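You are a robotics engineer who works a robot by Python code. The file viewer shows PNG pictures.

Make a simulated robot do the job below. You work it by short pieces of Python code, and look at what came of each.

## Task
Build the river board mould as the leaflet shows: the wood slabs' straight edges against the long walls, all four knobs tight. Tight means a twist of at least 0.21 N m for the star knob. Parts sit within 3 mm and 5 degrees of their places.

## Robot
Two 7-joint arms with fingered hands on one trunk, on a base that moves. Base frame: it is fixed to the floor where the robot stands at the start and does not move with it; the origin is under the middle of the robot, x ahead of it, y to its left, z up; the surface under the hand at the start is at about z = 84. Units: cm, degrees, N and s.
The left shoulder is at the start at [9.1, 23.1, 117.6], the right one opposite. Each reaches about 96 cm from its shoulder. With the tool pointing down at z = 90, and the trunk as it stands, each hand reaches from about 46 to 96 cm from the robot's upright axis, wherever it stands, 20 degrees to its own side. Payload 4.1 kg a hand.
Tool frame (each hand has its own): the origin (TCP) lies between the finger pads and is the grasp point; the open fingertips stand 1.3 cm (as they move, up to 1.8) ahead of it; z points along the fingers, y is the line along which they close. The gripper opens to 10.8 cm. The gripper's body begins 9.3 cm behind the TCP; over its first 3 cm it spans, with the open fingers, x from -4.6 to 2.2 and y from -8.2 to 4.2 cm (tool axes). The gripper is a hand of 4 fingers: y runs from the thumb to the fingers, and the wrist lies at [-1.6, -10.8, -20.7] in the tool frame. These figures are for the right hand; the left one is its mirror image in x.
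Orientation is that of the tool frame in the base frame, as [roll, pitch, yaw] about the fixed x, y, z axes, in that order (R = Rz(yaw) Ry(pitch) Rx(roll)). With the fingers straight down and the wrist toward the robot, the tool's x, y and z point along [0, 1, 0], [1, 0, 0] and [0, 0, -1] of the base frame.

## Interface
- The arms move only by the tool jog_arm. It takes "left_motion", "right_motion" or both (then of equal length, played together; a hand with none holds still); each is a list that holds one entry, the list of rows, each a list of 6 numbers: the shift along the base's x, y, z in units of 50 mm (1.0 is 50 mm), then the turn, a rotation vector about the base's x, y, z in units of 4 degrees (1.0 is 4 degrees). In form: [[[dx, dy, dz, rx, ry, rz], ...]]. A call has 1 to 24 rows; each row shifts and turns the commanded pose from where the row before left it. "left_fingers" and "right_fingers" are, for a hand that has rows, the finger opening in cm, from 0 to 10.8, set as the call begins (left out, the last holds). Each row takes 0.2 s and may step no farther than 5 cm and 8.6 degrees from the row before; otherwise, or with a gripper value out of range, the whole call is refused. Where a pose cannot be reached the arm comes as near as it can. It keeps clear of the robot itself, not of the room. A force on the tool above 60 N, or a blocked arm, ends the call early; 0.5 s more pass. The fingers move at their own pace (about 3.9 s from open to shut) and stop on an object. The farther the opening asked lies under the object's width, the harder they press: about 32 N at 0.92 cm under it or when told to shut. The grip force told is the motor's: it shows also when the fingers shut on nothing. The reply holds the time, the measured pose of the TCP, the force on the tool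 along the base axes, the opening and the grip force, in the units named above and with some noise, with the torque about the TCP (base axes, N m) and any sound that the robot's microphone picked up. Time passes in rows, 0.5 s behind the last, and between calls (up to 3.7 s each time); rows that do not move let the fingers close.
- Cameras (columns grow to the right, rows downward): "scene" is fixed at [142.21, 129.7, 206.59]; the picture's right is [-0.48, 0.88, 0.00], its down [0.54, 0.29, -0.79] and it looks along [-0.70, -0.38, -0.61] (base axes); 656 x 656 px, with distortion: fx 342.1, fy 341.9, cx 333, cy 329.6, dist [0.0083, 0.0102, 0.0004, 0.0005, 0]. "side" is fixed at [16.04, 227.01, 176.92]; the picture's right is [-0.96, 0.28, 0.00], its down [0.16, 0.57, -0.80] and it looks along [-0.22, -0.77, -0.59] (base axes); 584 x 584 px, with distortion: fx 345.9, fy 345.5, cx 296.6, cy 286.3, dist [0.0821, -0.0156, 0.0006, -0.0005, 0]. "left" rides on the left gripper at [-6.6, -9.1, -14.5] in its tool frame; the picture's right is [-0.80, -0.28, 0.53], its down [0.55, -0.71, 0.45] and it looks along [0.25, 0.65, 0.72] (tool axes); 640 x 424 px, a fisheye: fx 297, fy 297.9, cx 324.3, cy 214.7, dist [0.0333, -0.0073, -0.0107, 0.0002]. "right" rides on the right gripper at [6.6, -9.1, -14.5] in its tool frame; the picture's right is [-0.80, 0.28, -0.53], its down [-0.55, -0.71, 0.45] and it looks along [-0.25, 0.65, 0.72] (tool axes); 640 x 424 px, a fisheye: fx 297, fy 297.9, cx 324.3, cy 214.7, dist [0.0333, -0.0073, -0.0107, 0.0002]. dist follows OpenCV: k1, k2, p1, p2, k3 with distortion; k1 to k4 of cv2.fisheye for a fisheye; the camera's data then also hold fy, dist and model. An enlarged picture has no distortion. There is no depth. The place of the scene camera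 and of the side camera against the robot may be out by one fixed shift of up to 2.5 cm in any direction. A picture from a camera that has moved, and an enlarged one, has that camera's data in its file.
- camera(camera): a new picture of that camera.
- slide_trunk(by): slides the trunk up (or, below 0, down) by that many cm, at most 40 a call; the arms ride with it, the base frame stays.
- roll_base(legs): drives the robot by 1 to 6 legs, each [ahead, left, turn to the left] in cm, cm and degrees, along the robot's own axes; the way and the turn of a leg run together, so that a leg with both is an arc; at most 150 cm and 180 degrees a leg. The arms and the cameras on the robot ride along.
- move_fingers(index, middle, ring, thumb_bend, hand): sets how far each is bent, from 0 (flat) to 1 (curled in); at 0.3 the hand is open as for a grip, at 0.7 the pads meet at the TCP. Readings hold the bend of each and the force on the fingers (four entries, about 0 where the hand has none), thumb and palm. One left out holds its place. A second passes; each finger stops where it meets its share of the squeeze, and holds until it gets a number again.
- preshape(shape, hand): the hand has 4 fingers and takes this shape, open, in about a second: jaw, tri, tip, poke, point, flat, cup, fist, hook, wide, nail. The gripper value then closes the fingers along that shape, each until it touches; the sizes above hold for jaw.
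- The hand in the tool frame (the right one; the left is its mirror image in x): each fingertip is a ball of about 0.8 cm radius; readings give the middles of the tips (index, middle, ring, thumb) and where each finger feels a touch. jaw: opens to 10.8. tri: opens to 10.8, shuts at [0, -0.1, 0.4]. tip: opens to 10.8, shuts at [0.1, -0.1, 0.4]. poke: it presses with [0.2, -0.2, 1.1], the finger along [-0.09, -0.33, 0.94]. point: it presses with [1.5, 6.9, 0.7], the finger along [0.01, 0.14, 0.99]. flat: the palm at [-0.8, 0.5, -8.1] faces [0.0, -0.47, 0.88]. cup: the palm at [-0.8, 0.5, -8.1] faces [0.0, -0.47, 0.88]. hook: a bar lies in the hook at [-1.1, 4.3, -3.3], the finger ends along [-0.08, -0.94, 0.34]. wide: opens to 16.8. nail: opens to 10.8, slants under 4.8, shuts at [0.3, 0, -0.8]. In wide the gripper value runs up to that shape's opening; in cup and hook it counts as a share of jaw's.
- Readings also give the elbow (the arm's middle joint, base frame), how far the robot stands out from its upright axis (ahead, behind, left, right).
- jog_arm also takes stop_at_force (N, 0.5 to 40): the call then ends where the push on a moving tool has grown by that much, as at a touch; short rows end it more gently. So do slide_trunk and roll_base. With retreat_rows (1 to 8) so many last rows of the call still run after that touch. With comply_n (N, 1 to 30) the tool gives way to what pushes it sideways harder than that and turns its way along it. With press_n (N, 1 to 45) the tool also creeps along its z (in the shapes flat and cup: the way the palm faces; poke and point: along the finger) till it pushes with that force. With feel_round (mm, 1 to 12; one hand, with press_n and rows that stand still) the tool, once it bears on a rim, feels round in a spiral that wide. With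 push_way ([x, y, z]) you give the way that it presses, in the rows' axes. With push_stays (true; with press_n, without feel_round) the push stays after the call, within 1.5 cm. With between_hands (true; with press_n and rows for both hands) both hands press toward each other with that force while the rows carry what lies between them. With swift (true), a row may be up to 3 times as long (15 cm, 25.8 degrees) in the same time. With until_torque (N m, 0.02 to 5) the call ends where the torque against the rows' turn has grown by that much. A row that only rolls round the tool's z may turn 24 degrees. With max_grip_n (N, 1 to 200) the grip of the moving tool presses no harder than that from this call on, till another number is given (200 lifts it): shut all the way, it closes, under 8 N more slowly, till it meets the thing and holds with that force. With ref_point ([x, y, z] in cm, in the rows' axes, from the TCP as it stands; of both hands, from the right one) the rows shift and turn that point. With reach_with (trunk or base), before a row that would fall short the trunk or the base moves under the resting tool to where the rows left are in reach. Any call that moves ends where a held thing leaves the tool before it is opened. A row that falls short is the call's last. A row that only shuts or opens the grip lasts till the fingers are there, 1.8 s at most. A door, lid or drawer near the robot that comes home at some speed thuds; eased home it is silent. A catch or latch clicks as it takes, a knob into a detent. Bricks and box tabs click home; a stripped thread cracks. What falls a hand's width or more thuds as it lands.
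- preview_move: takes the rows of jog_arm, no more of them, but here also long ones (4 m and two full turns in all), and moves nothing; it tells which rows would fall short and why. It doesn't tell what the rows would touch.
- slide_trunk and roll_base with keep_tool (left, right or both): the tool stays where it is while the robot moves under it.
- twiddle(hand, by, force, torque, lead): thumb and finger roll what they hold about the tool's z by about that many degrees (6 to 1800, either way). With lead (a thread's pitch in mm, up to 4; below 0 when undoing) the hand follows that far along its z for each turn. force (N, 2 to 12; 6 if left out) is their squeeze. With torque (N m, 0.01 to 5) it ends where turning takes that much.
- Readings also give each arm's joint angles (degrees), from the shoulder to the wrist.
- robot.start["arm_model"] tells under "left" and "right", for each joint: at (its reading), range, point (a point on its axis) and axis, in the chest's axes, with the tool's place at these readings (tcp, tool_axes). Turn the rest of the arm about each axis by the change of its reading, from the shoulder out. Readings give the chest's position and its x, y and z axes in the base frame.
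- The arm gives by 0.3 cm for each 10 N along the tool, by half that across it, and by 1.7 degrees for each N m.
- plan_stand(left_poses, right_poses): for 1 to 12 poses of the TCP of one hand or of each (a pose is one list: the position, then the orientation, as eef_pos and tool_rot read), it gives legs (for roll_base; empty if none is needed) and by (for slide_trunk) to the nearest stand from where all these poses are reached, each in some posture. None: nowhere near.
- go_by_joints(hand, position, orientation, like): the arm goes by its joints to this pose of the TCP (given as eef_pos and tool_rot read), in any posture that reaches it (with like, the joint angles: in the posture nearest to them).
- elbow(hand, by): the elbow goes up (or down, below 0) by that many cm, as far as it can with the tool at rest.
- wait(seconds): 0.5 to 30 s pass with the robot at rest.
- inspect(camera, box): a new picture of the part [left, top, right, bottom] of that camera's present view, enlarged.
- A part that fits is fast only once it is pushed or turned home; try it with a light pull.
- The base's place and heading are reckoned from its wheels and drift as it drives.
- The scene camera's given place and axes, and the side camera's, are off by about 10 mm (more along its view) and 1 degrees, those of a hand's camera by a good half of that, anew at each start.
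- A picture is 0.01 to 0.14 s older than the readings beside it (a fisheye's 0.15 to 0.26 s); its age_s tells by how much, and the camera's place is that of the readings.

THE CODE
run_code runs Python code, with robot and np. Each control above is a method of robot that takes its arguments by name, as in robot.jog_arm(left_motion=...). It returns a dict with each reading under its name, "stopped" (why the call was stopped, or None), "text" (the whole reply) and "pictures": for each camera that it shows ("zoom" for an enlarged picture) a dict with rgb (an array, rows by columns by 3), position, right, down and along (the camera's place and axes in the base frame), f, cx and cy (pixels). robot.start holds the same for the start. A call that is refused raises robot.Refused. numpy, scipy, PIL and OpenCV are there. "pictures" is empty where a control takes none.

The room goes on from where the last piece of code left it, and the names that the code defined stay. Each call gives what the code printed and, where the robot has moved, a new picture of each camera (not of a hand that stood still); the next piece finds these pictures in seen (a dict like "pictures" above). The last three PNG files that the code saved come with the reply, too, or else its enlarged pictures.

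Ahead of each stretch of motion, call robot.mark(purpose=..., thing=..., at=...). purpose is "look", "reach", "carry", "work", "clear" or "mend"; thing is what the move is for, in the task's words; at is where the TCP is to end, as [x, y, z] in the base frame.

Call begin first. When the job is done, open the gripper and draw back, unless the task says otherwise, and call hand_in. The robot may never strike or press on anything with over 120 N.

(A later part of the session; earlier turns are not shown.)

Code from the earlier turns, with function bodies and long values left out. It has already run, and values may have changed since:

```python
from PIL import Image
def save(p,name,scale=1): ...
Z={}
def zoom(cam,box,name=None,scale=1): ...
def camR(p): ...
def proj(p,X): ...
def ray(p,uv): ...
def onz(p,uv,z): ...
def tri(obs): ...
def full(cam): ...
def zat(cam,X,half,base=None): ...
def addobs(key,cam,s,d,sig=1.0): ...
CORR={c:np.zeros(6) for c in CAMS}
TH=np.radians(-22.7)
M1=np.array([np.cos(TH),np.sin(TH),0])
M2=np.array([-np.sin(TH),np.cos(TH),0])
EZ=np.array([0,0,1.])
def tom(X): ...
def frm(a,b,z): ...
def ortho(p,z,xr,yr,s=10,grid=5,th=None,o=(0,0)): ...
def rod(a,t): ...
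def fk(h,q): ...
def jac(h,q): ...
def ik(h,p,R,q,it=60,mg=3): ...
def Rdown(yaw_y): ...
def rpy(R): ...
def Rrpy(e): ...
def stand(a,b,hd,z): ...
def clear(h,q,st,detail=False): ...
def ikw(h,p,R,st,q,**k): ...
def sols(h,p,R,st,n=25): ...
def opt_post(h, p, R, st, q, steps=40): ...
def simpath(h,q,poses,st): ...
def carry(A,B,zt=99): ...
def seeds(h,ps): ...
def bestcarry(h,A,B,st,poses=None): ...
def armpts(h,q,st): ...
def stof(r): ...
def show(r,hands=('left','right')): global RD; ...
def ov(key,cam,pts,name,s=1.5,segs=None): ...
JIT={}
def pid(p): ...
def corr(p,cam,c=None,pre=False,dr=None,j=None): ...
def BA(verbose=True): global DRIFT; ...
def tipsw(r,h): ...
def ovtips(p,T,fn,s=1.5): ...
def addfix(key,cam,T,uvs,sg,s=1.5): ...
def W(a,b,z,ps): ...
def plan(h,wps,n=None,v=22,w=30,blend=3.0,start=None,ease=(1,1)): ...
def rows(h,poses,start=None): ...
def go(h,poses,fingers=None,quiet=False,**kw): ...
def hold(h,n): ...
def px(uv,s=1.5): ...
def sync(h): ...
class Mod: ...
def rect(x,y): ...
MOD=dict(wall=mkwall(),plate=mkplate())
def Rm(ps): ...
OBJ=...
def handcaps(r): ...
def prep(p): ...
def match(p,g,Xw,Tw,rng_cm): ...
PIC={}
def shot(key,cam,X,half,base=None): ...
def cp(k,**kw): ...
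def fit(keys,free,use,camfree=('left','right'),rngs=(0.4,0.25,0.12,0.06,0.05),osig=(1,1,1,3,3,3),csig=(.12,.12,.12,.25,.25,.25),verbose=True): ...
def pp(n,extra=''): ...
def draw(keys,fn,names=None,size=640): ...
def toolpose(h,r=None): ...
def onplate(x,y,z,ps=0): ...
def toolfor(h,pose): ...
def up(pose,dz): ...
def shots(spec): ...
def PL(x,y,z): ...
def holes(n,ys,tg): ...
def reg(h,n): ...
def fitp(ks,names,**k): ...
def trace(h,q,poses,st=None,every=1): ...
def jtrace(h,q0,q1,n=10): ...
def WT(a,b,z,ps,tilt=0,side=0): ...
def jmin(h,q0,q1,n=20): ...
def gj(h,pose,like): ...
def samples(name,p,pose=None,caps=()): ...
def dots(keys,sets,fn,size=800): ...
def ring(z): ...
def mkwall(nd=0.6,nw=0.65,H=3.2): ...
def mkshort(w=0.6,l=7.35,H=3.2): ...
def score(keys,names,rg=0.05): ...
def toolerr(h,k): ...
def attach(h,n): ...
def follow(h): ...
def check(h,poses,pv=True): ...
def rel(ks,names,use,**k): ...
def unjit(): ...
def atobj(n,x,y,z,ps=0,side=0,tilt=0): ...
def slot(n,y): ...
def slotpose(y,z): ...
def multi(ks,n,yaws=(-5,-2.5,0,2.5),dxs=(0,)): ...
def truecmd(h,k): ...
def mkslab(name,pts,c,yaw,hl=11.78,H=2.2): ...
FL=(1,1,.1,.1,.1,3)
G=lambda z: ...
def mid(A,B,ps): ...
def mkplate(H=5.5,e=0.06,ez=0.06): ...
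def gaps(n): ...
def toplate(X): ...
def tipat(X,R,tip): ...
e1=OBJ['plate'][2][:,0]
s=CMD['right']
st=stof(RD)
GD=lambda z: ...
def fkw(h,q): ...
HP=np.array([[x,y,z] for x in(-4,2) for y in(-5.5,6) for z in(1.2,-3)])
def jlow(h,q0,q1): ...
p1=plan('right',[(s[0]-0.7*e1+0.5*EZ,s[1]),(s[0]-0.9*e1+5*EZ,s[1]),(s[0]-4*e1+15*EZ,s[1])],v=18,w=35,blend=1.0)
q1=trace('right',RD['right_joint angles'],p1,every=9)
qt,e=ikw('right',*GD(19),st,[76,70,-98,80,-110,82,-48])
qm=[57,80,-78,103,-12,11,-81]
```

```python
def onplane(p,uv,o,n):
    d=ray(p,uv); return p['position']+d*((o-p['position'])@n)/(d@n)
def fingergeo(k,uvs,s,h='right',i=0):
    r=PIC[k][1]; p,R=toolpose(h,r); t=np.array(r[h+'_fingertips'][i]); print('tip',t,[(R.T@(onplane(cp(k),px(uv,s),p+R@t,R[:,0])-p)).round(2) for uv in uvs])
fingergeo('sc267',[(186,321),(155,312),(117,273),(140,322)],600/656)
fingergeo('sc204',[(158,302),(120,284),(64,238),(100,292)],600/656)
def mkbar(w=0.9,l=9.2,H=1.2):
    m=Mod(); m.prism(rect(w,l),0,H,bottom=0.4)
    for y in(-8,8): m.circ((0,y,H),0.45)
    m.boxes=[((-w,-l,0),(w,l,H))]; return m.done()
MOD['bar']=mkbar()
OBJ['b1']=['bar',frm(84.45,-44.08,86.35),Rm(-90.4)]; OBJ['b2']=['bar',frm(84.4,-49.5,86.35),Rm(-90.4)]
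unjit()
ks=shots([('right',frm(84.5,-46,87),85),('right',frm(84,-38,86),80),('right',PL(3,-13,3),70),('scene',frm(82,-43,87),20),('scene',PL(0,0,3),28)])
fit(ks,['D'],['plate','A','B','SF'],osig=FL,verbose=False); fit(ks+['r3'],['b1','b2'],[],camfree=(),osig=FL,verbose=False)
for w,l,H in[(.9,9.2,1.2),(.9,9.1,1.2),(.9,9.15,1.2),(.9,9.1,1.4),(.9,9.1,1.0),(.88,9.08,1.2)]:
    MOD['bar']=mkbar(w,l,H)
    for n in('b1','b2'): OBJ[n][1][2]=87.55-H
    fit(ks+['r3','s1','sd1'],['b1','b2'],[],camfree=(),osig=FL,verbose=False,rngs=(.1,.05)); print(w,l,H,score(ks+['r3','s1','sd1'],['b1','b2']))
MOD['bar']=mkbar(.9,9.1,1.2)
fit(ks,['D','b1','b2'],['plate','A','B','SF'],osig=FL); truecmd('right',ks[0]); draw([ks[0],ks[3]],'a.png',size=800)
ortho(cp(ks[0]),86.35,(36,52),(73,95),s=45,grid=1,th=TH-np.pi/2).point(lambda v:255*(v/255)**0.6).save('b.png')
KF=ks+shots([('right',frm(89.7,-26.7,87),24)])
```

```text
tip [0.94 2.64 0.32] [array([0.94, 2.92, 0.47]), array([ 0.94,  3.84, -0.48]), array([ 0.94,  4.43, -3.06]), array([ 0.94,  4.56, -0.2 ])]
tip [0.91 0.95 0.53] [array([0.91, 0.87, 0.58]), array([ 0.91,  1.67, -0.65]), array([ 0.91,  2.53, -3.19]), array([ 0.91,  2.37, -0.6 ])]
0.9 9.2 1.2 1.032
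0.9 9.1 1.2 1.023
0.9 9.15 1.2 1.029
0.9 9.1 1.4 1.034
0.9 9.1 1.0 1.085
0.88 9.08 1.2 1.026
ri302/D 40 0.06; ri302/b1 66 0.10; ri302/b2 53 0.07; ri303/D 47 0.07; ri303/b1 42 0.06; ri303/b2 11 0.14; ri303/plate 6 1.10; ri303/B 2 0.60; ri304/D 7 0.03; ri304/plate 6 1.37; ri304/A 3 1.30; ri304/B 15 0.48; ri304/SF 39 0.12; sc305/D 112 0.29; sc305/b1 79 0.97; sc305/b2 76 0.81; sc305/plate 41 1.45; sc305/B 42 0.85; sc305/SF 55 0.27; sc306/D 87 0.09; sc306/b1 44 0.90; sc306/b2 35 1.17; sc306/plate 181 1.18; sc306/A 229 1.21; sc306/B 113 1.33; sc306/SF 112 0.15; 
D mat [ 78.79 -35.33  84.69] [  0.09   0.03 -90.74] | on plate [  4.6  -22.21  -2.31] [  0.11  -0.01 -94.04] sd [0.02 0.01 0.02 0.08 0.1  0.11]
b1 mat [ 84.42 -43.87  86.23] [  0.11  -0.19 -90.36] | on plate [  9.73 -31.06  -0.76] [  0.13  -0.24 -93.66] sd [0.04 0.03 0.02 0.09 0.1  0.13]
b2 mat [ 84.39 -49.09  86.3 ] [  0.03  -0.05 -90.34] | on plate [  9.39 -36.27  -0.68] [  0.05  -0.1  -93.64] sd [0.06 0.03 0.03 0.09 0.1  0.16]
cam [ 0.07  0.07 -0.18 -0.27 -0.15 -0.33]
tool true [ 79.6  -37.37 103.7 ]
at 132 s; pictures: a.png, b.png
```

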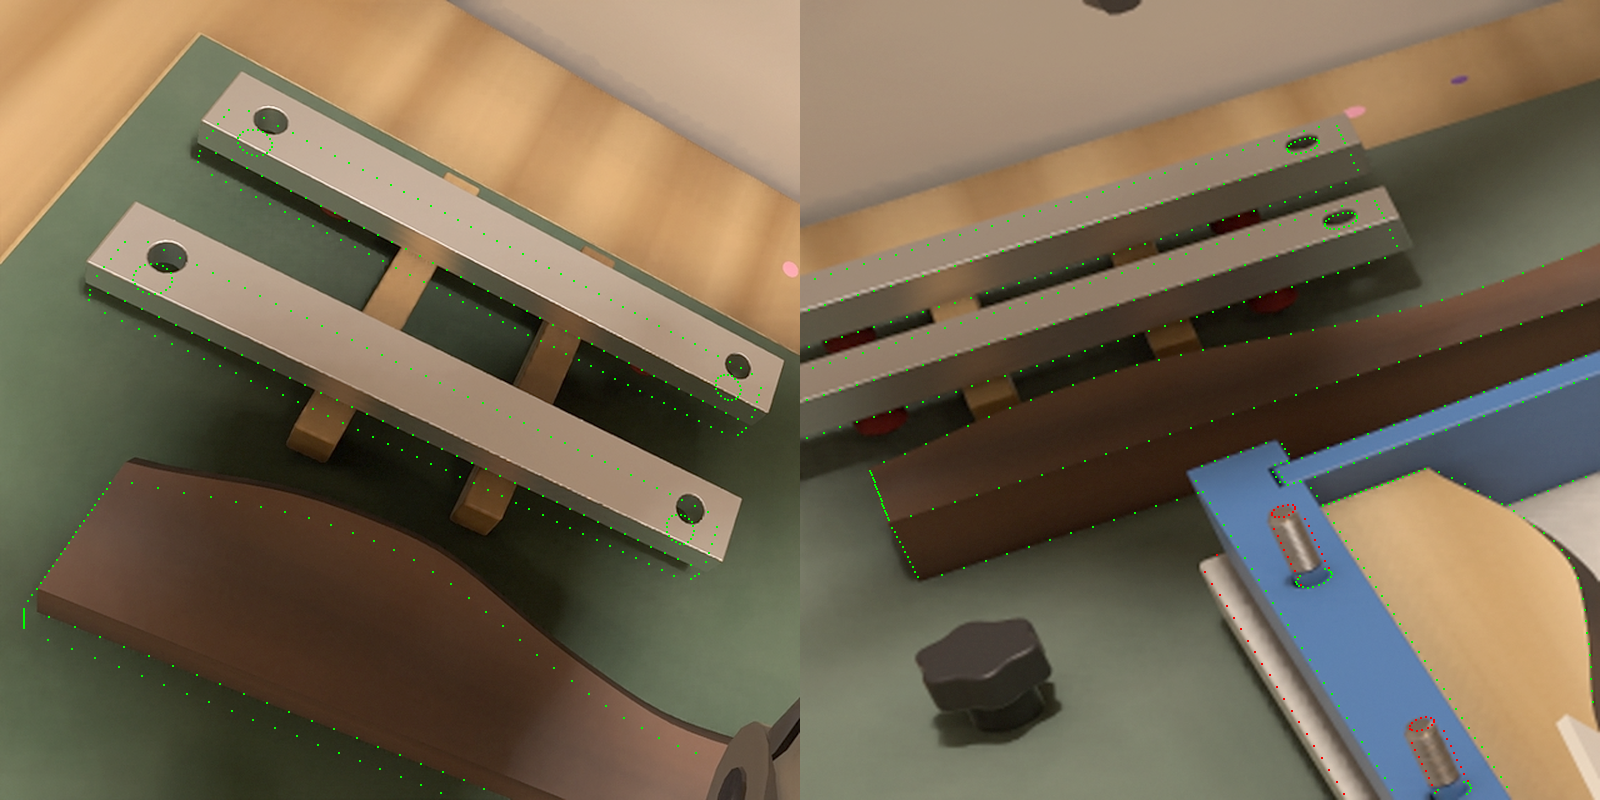

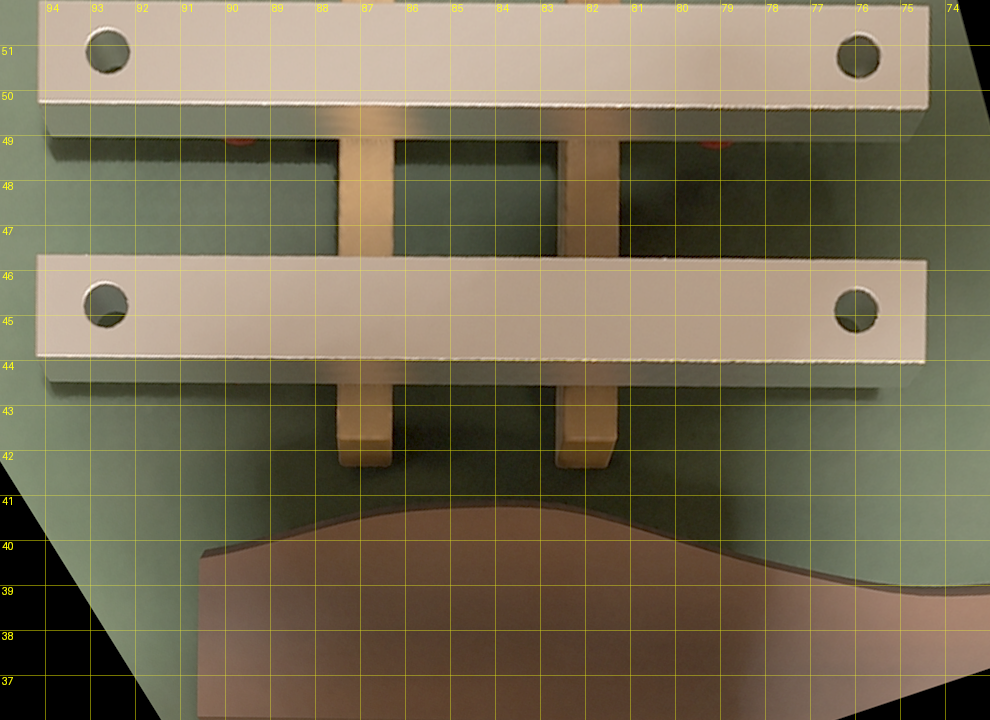

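```python
import inspect
print(ks, list(JIT.keys())[-5:])
for n in OBJ: pp(n)
```

```text
['ri302', 'ri303', 'ri304', 'sc305', 'sc306'] [(np.float64(69.7), np.float64(-50.98), np.float64(103.14)), (np.float64(67.38), np.float64(-51.03), np.float64(106.69)), (np.float64(70.23), np.float64(-52.14), np.float64(106.38)), (np.float64(70.31), np.float64(-52.08), np.float64(106.22)), (np.float64(68.33), np.float64(-60.34), np.float64(118.4))]
plate mat [ 72.92 -13.43  87.02] [0.05 0.02 3.3 ] | on plate [0. 0. 0.] [0. 0. 0.] 
L mat [ 79.79 -12.99  86.97] [  -0.05   -0.01 -176.73] | on plate [ 6.88  0.04 -0.05] [ -0.01   0.   179.97] 
D mat [ 78.79 -35.33  84.69] [  0.09   0.03 -90.74] | on plate [  4.6  -22.21  -2.31] [  0.11  -0.01 -94.04] 
A mat [ 64.89 -13.9   86.97] [0.11 0.05 3.14] | on plate [-8.04 -0.01 -0.05] [ 0.06  0.03 -0.17] 
B mat [ 80.95 -12.92  86.97] [  -0.07    0.01 -176.68] | on plate [ 8.04  0.04 -0.05] [  -0.02    0.03 -179.99] 
SF mat [ 73.66 -25.98  86.95] [-0.03  1.58 93.75] | on plate [  0.02 -12.57  -0.06] [-0.05  1.63 90.44] 
SN mat [72.31 -0.93 87.  ] [-0.03 -0.45 93.55] | on plate [ 0.11 12.51 -0.02] [-0.05 -0.4  90.25] 
b1 mat [ 84.42 -43.87  86.23] [  0.11  -0.19 -90.36] | on plate [  9.73 -31.06  -0.76] [  0.13  -0.24 -93.66] 
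b2 mat [ 84.39 -49.09  86.3 ] [  0.03  -0.05 -90.34] | on plate [  9.39 -36.27  -0.68] [  0.05  -0.1  -93.64]
at 132 s; pictures: none, as the robot has not moved
```

```python
r=robot.camera(camera='right'); Image.fromarray(np.array(r['pictures']['right']['rgb'])).resize((1280,848),Image.LANCZOS).save('r.png')
r=robot.camera(camera='scene'); Image.fromarray(np.array(r['pictures']['scene']['rgb'])).save('s.png')
draw(ks,'a.png',[],size=520)
```

```text
at 132 s; pictures: r.png, s.png, a.png
```

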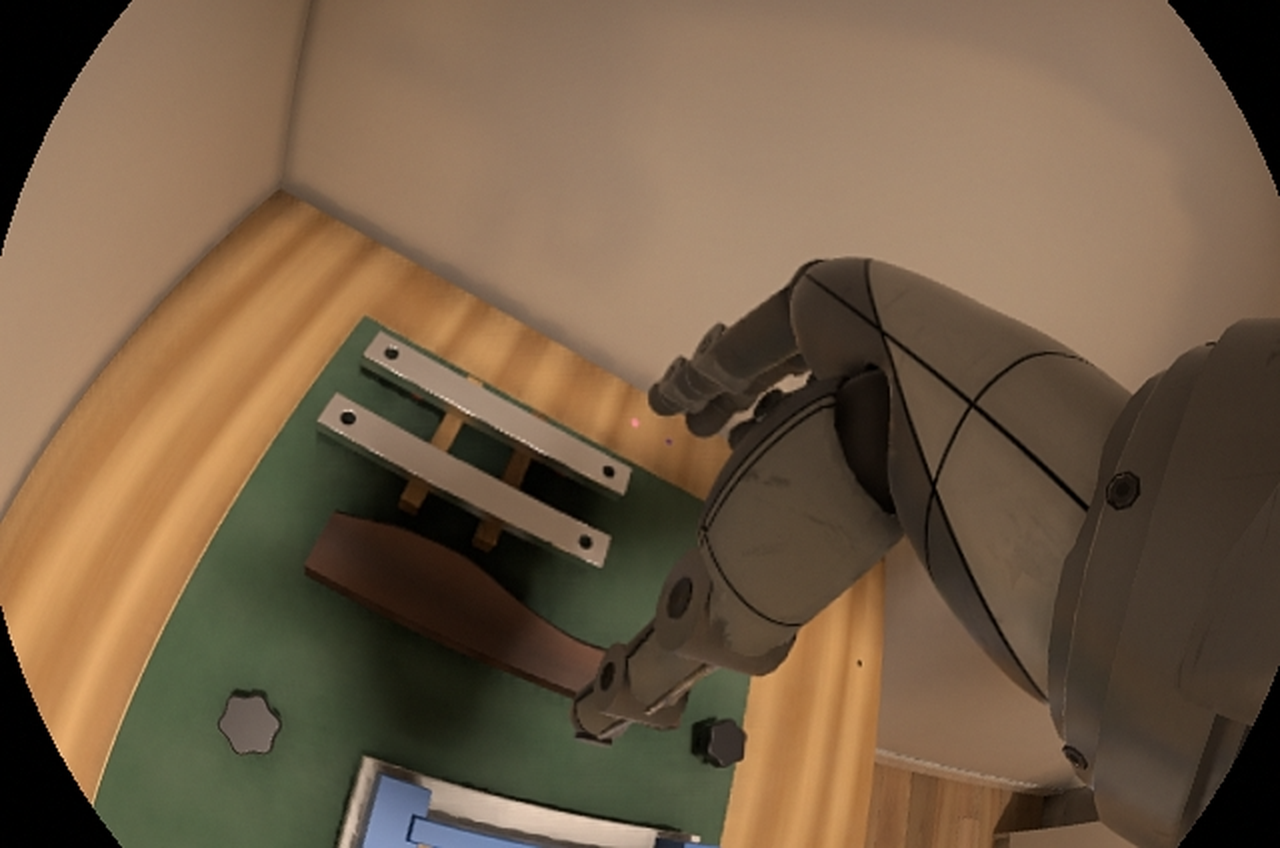

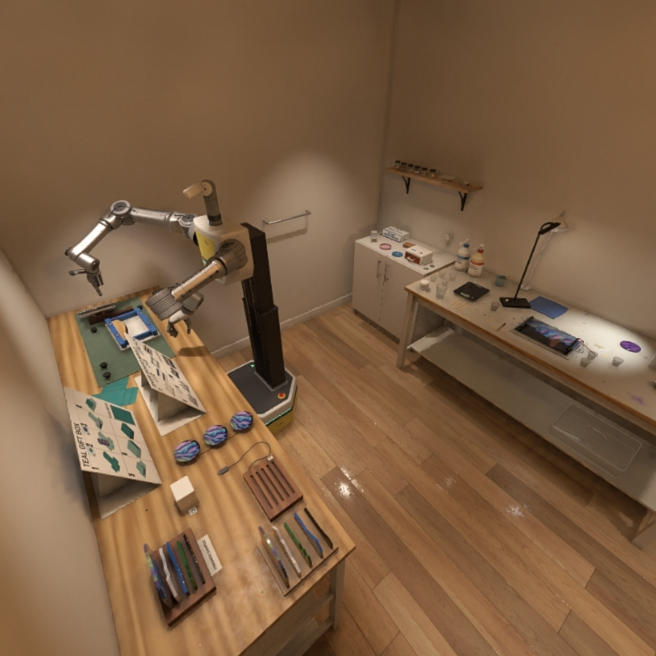

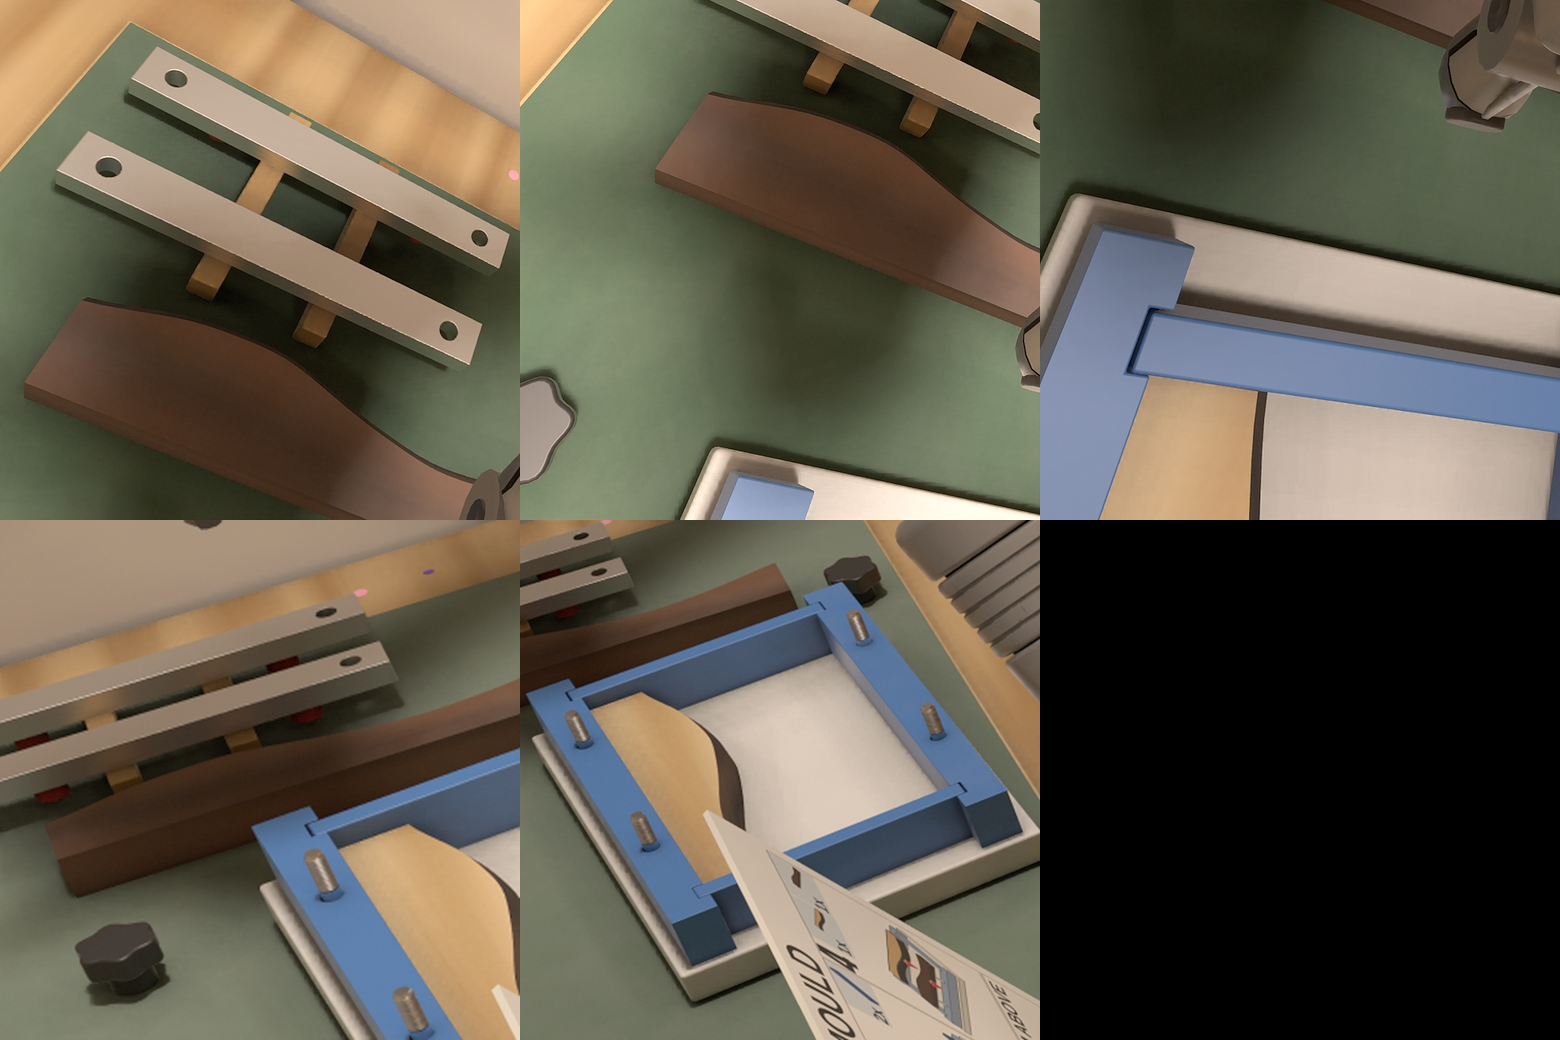

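```python
MOD['bar']=mkbar(1.1,9.5,1.2)
OBJ['b1']=['bar',frm(84.45,-44.08,86.35),Rm(-90.4)]
OBJ['b2']=['bar',frm(84.4,-49.5,86.35),Rm(-90.4)]
i=pid(Z[ks[0]]); print(JIT.get(i))
JIT.pop(i,None); unjit()
draw(ks,'a.png',size=520)
```

```text
[ 0.07  0.07 -0.18 -0.27 -0.15 -0.33]
at 132 s; pictures: a.png
```

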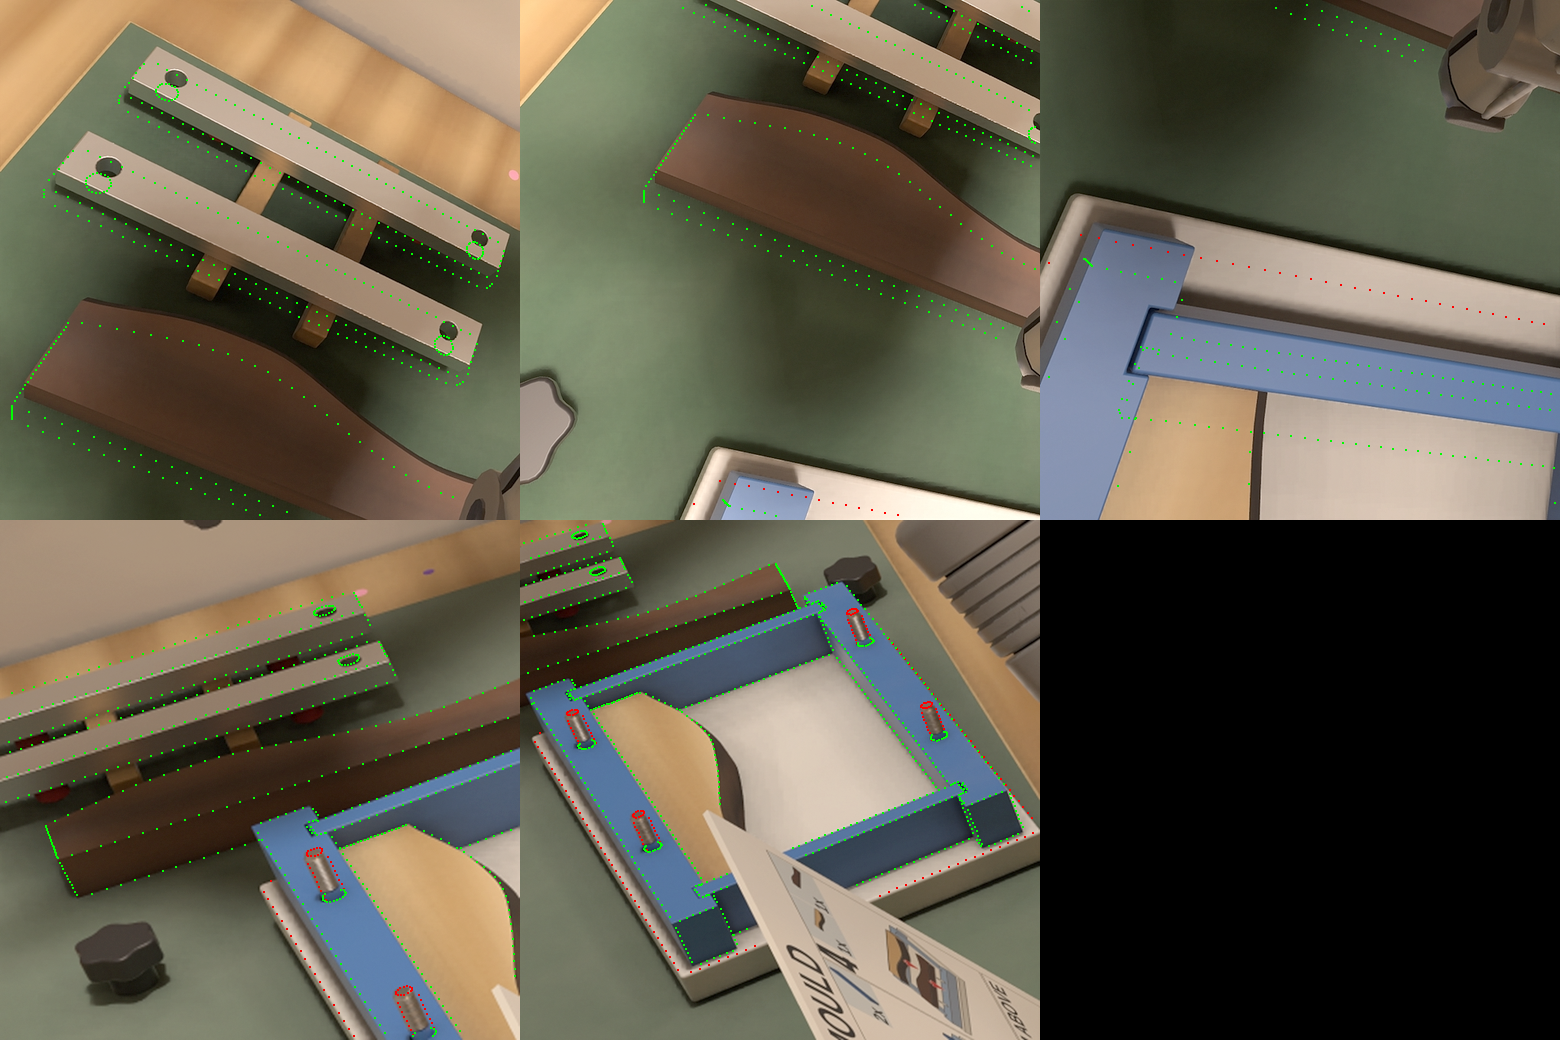

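```python
print(RD['right_eef_pos'],RD['right_tool_rot'])
print(PIC[ks[0]][1]['right_eef_pos'],PIC[ks[0]][1]['right_tool_rot'],Z[ks[0]]['position'])
k2=shots([('right',frm(84.4,-45,87),11),('right',frm(83,-35,86),12),('right',frm(78,-28,88),6)])
print(PIC[k2[0]][1]['right_eef_pos'],PIC[k2[0]][1]['right_tool_rot'],Z[k2[0]]['position'])
print(CORR)
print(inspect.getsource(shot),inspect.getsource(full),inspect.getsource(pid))
draw(k2,'a.png',size=640)
```

```text
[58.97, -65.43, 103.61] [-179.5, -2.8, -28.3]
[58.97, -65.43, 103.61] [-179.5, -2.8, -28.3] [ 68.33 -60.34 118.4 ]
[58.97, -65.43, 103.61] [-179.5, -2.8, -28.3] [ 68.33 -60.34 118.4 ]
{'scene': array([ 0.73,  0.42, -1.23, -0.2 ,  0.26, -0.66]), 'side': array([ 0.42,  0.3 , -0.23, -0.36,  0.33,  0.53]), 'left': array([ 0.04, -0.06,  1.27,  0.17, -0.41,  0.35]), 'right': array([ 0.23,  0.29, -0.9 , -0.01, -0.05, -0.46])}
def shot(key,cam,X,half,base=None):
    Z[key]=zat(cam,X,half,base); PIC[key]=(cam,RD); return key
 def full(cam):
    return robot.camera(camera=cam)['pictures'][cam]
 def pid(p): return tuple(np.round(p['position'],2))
at 132 s; pictures: a.png
```

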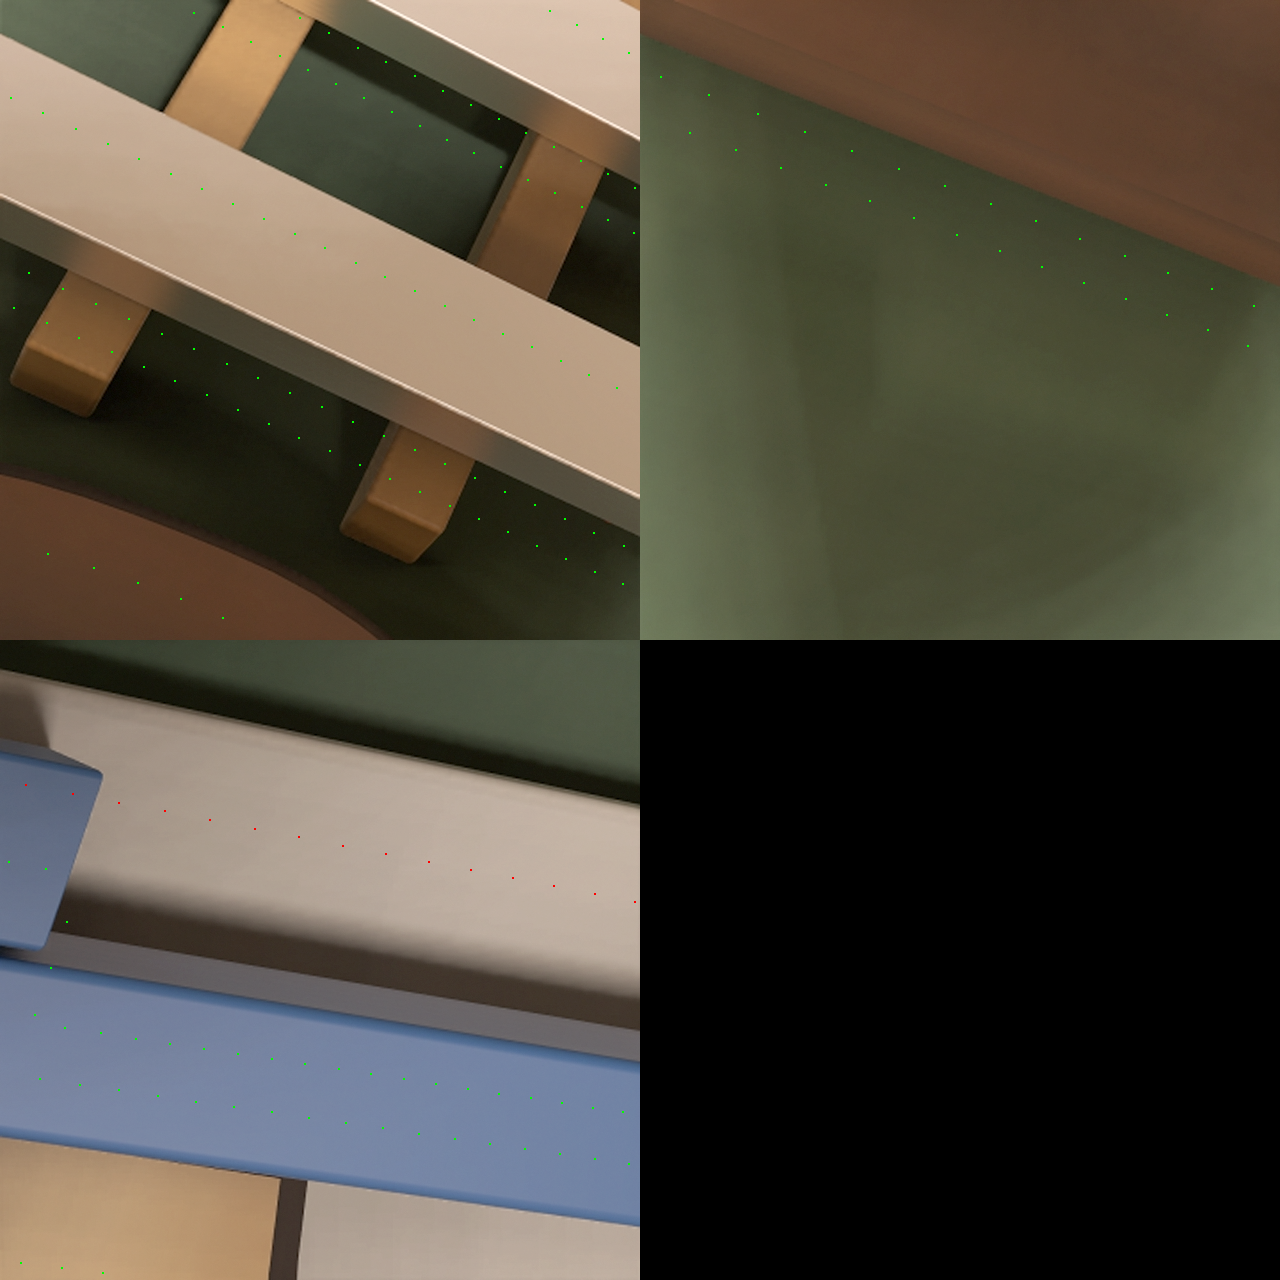

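```python
i=pid(Z[ks[0]])
Rc=camR(Z[ks[0]])
JIT[i]=np.r_[Rc.T@(M2*0.95),0,0,0]
fit(ks,['b1','b2','D'],['plate','A','B','SF','SN','L'],camfree=('right',),csig=(1,1,1,.5,.5,.5),rngs=(.3,.2,.12,.06,.05))
print(tom(toolerr('right',ks[0])[0]),tom(toolerr('right',ks[0])[1]))
draw(ks,'a.png',size=520)
T=tipsw(RD,'right')
k3=shots([('scene',T.mean(0),14),('side',T.mean(0),14),('left',T.mean(0),14)])
def balls(T,k,r=0.8):
    p=cp(k); out=[]
    for x in T:
        v=x-p['position']; v/=np.linalg.norm(v); a=np.cross(v,[0.3,0.2,1]); a/=np.linalg.norm(a); b=np.cross(v,a)
        out+=[x+r*(np.cos(t)*a+np.sin(t)*b) for t in np.linspace(0,2*np.pi,60)]
    return np.array(out)
for j,k in enumerate(k3[:2]): dots([k],[balls(T,k),balls(T+toolerr('right',ks[0])[0],k)],'t%d.png'%j)
```

```text
ri302/b1 177 0.27; ri302/b2 174 0.24; ri302/D 94 0.14; ri303/b1 97 0.20; ri303/b2 19 0.43; ri303/D 106 0.13; ri303/plate 2 0.66; ri303/B 14 0.68; ri304/D 11 0.04; ri304/plate 2 0.80; ri304/B 38 0.77; ri304/SF 75 0.20; ri304/L 3 3.14; sc305/b1 133 0.33; sc305/b2 124 0.34; sc305/D 109 0.32; sc305/plate 41 1.45; sc305/B 42 0.85; sc305/SF 55 0.27; sc305/L 44 0.32; sc306/b1 68 0.32; sc306/b2 61 0.30; sc306/D 88 0.17; sc306/plate 181 1.18; sc306/A 229 1.21; sc306/B 113 1.33; sc306/SF 112 0.15; sc306/SN 88 0.42; sc306/L 46 0.24; 
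b1 mat [ 84.4  -44.07  86.26] [ -0.07  -0.73 -90.69] | on plate [  9.7  -31.25  -0.73] [ -0.05  -0.78 -94.  ] sd [0.02 0.01 0.01 0.15 0.32 0.2 ]
b2 mat [ 84.37 -49.5   86.21] [ -0.21  -0.43 -90.86] | on plate [  9.35 -36.67  -0.77] [ -0.19  -0.48 -94.16] sd [0.03 0.01 0.02 0.2  0.37 0.29]
D mat [ 78.78 -35.3   84.7 ] [  0.02   0.11 -90.86] | on plate [  4.59 -22.18  -2.29] [  0.04   0.06 -94.17] sd [0.02 0.01 0.01 0.12 0.32 0.12]
cam [ 0.26  0.42 -0.24 -0.44 -0.72 -0.11]
[-0.21  0.59 -0.06] [ 0.73 -0.39  0.2 ]
no shot left -78 is not a number from 0 to 424
at 132 s; pictures: a.png, t0.png, t1.png
```

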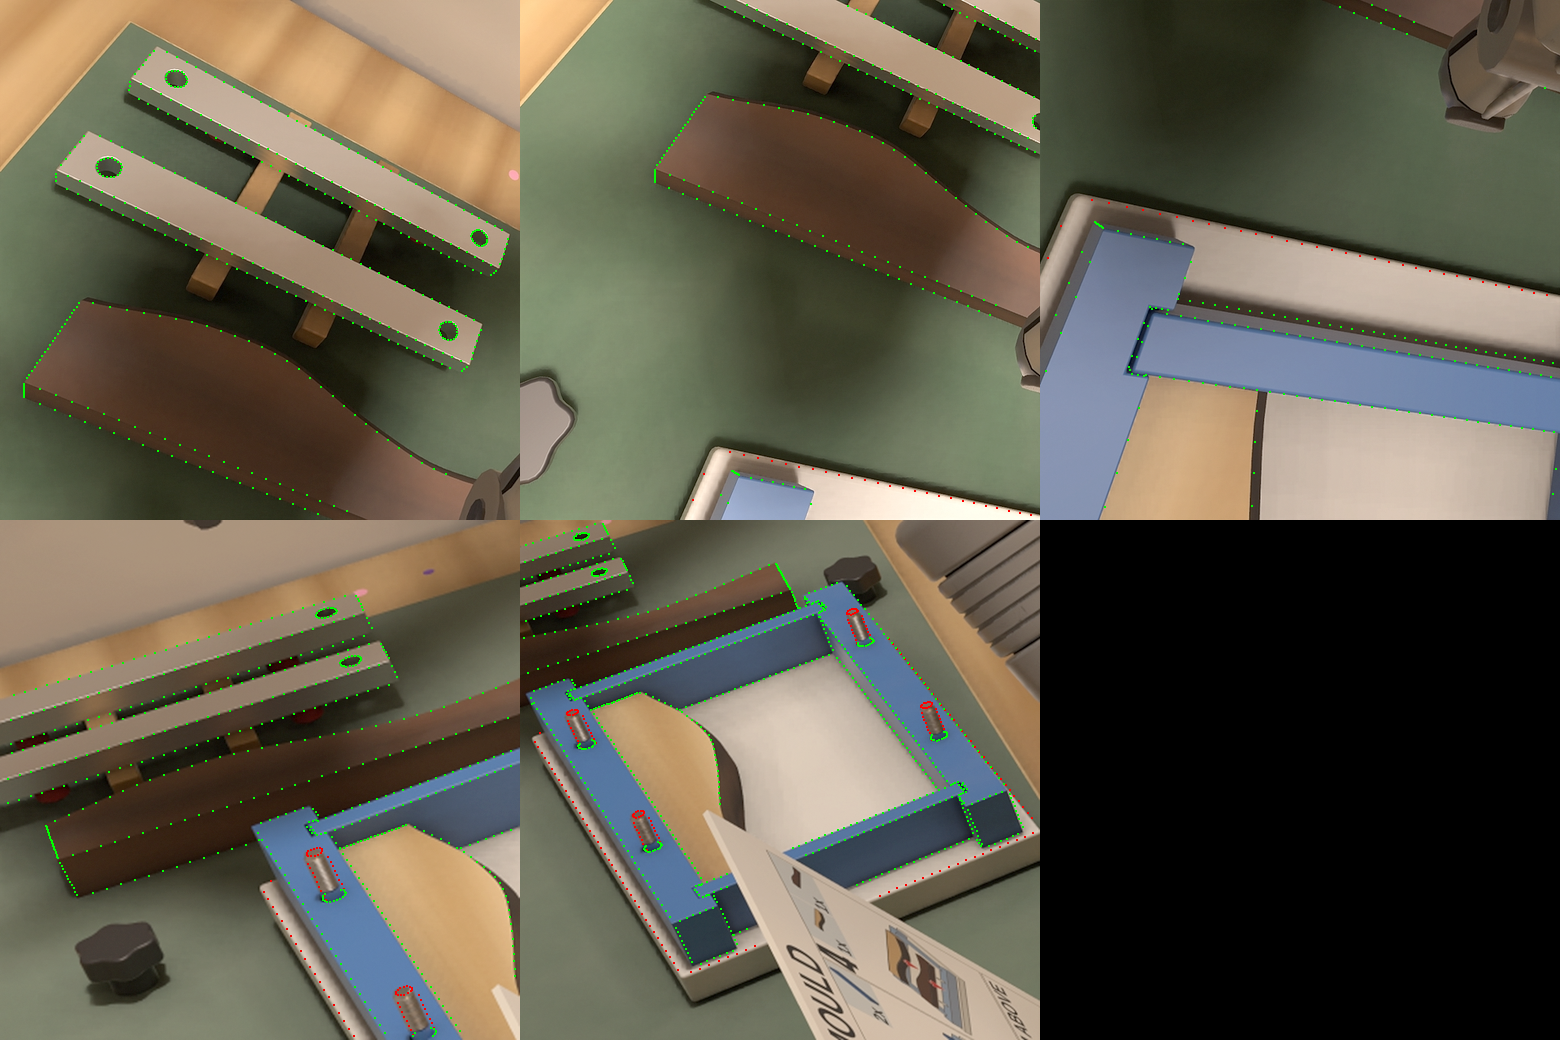

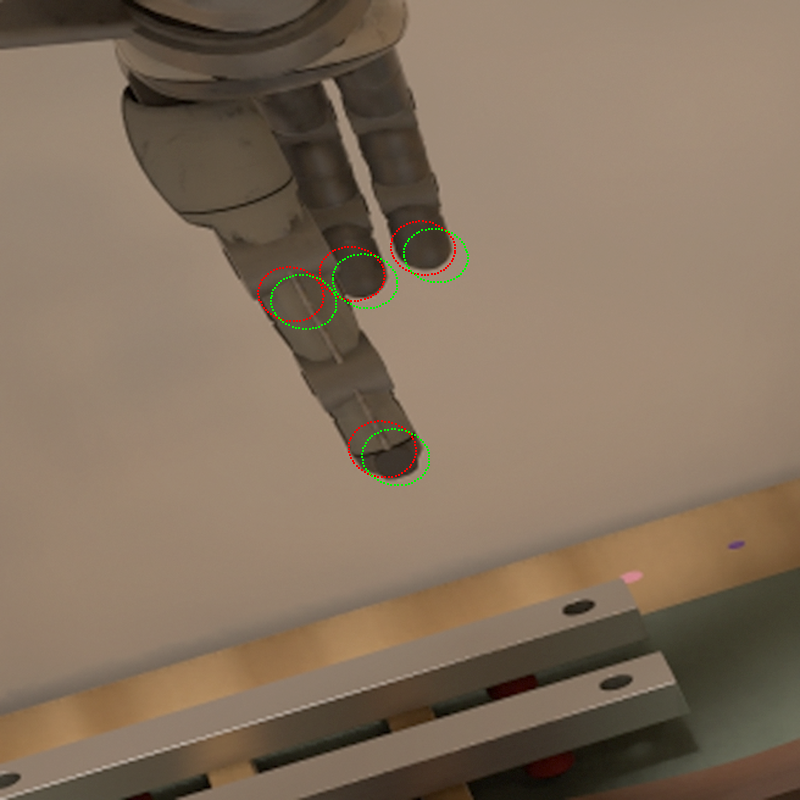

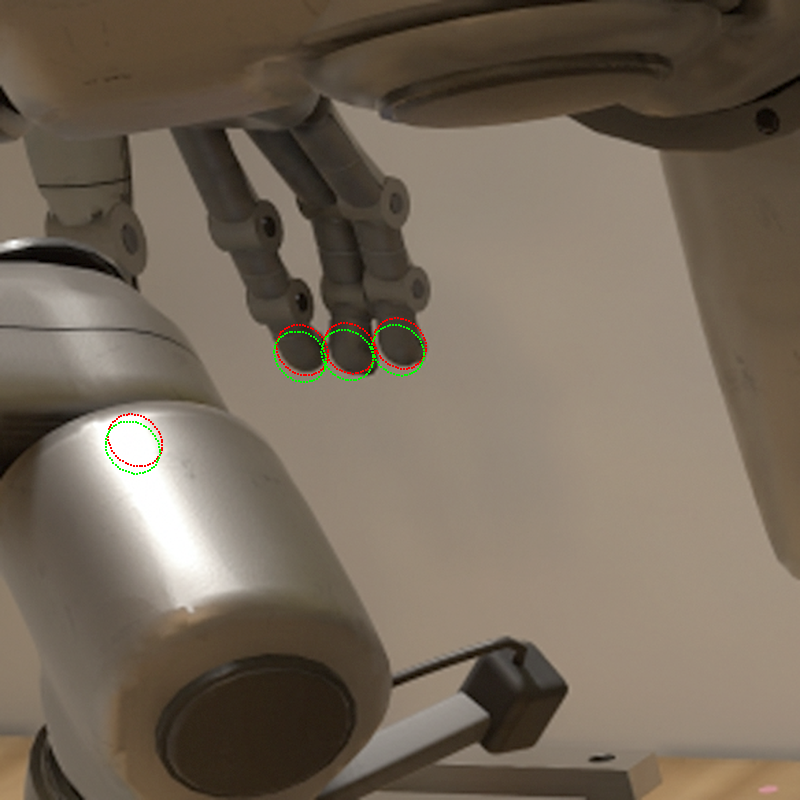

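```python
GD=lambda z: atobj('D',2.05,0.5,z,-5,3)
robot.mark(purpose='reach',thing='dark wood slab',at=GD(1.7)[0].round(1).tolist())
P=plan('right',[GD(4.8)],v=18)
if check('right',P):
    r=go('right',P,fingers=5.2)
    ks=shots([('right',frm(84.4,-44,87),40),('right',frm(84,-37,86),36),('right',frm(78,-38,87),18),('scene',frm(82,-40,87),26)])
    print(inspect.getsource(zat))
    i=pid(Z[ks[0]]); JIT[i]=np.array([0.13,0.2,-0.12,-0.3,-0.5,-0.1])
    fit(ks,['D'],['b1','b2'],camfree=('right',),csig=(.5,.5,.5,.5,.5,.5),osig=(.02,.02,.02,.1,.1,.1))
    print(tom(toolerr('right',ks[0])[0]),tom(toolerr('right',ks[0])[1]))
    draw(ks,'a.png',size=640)
```

```text
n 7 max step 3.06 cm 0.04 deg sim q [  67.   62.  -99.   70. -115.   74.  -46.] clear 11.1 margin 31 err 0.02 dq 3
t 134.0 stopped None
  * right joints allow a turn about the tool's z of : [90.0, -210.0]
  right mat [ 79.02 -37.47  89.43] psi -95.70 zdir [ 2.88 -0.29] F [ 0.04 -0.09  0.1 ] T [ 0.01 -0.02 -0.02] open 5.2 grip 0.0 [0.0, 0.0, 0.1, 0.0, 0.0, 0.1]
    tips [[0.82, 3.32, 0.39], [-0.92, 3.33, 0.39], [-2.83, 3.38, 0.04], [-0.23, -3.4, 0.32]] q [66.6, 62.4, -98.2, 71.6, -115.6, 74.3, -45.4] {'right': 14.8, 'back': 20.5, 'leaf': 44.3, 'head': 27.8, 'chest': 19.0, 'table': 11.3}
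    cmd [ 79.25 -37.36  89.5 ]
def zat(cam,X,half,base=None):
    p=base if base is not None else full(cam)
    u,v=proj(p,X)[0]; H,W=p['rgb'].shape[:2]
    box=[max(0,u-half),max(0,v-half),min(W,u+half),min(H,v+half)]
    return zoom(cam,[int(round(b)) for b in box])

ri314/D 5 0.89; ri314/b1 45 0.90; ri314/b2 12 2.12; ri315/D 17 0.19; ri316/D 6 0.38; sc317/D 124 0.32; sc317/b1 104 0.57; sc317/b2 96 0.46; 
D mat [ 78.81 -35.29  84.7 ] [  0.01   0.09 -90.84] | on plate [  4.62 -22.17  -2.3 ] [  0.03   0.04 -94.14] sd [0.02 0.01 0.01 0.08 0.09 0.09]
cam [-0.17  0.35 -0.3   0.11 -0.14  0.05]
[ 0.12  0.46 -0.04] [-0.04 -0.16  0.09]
at 134 s; pictures: scene, right, side, a.png
```

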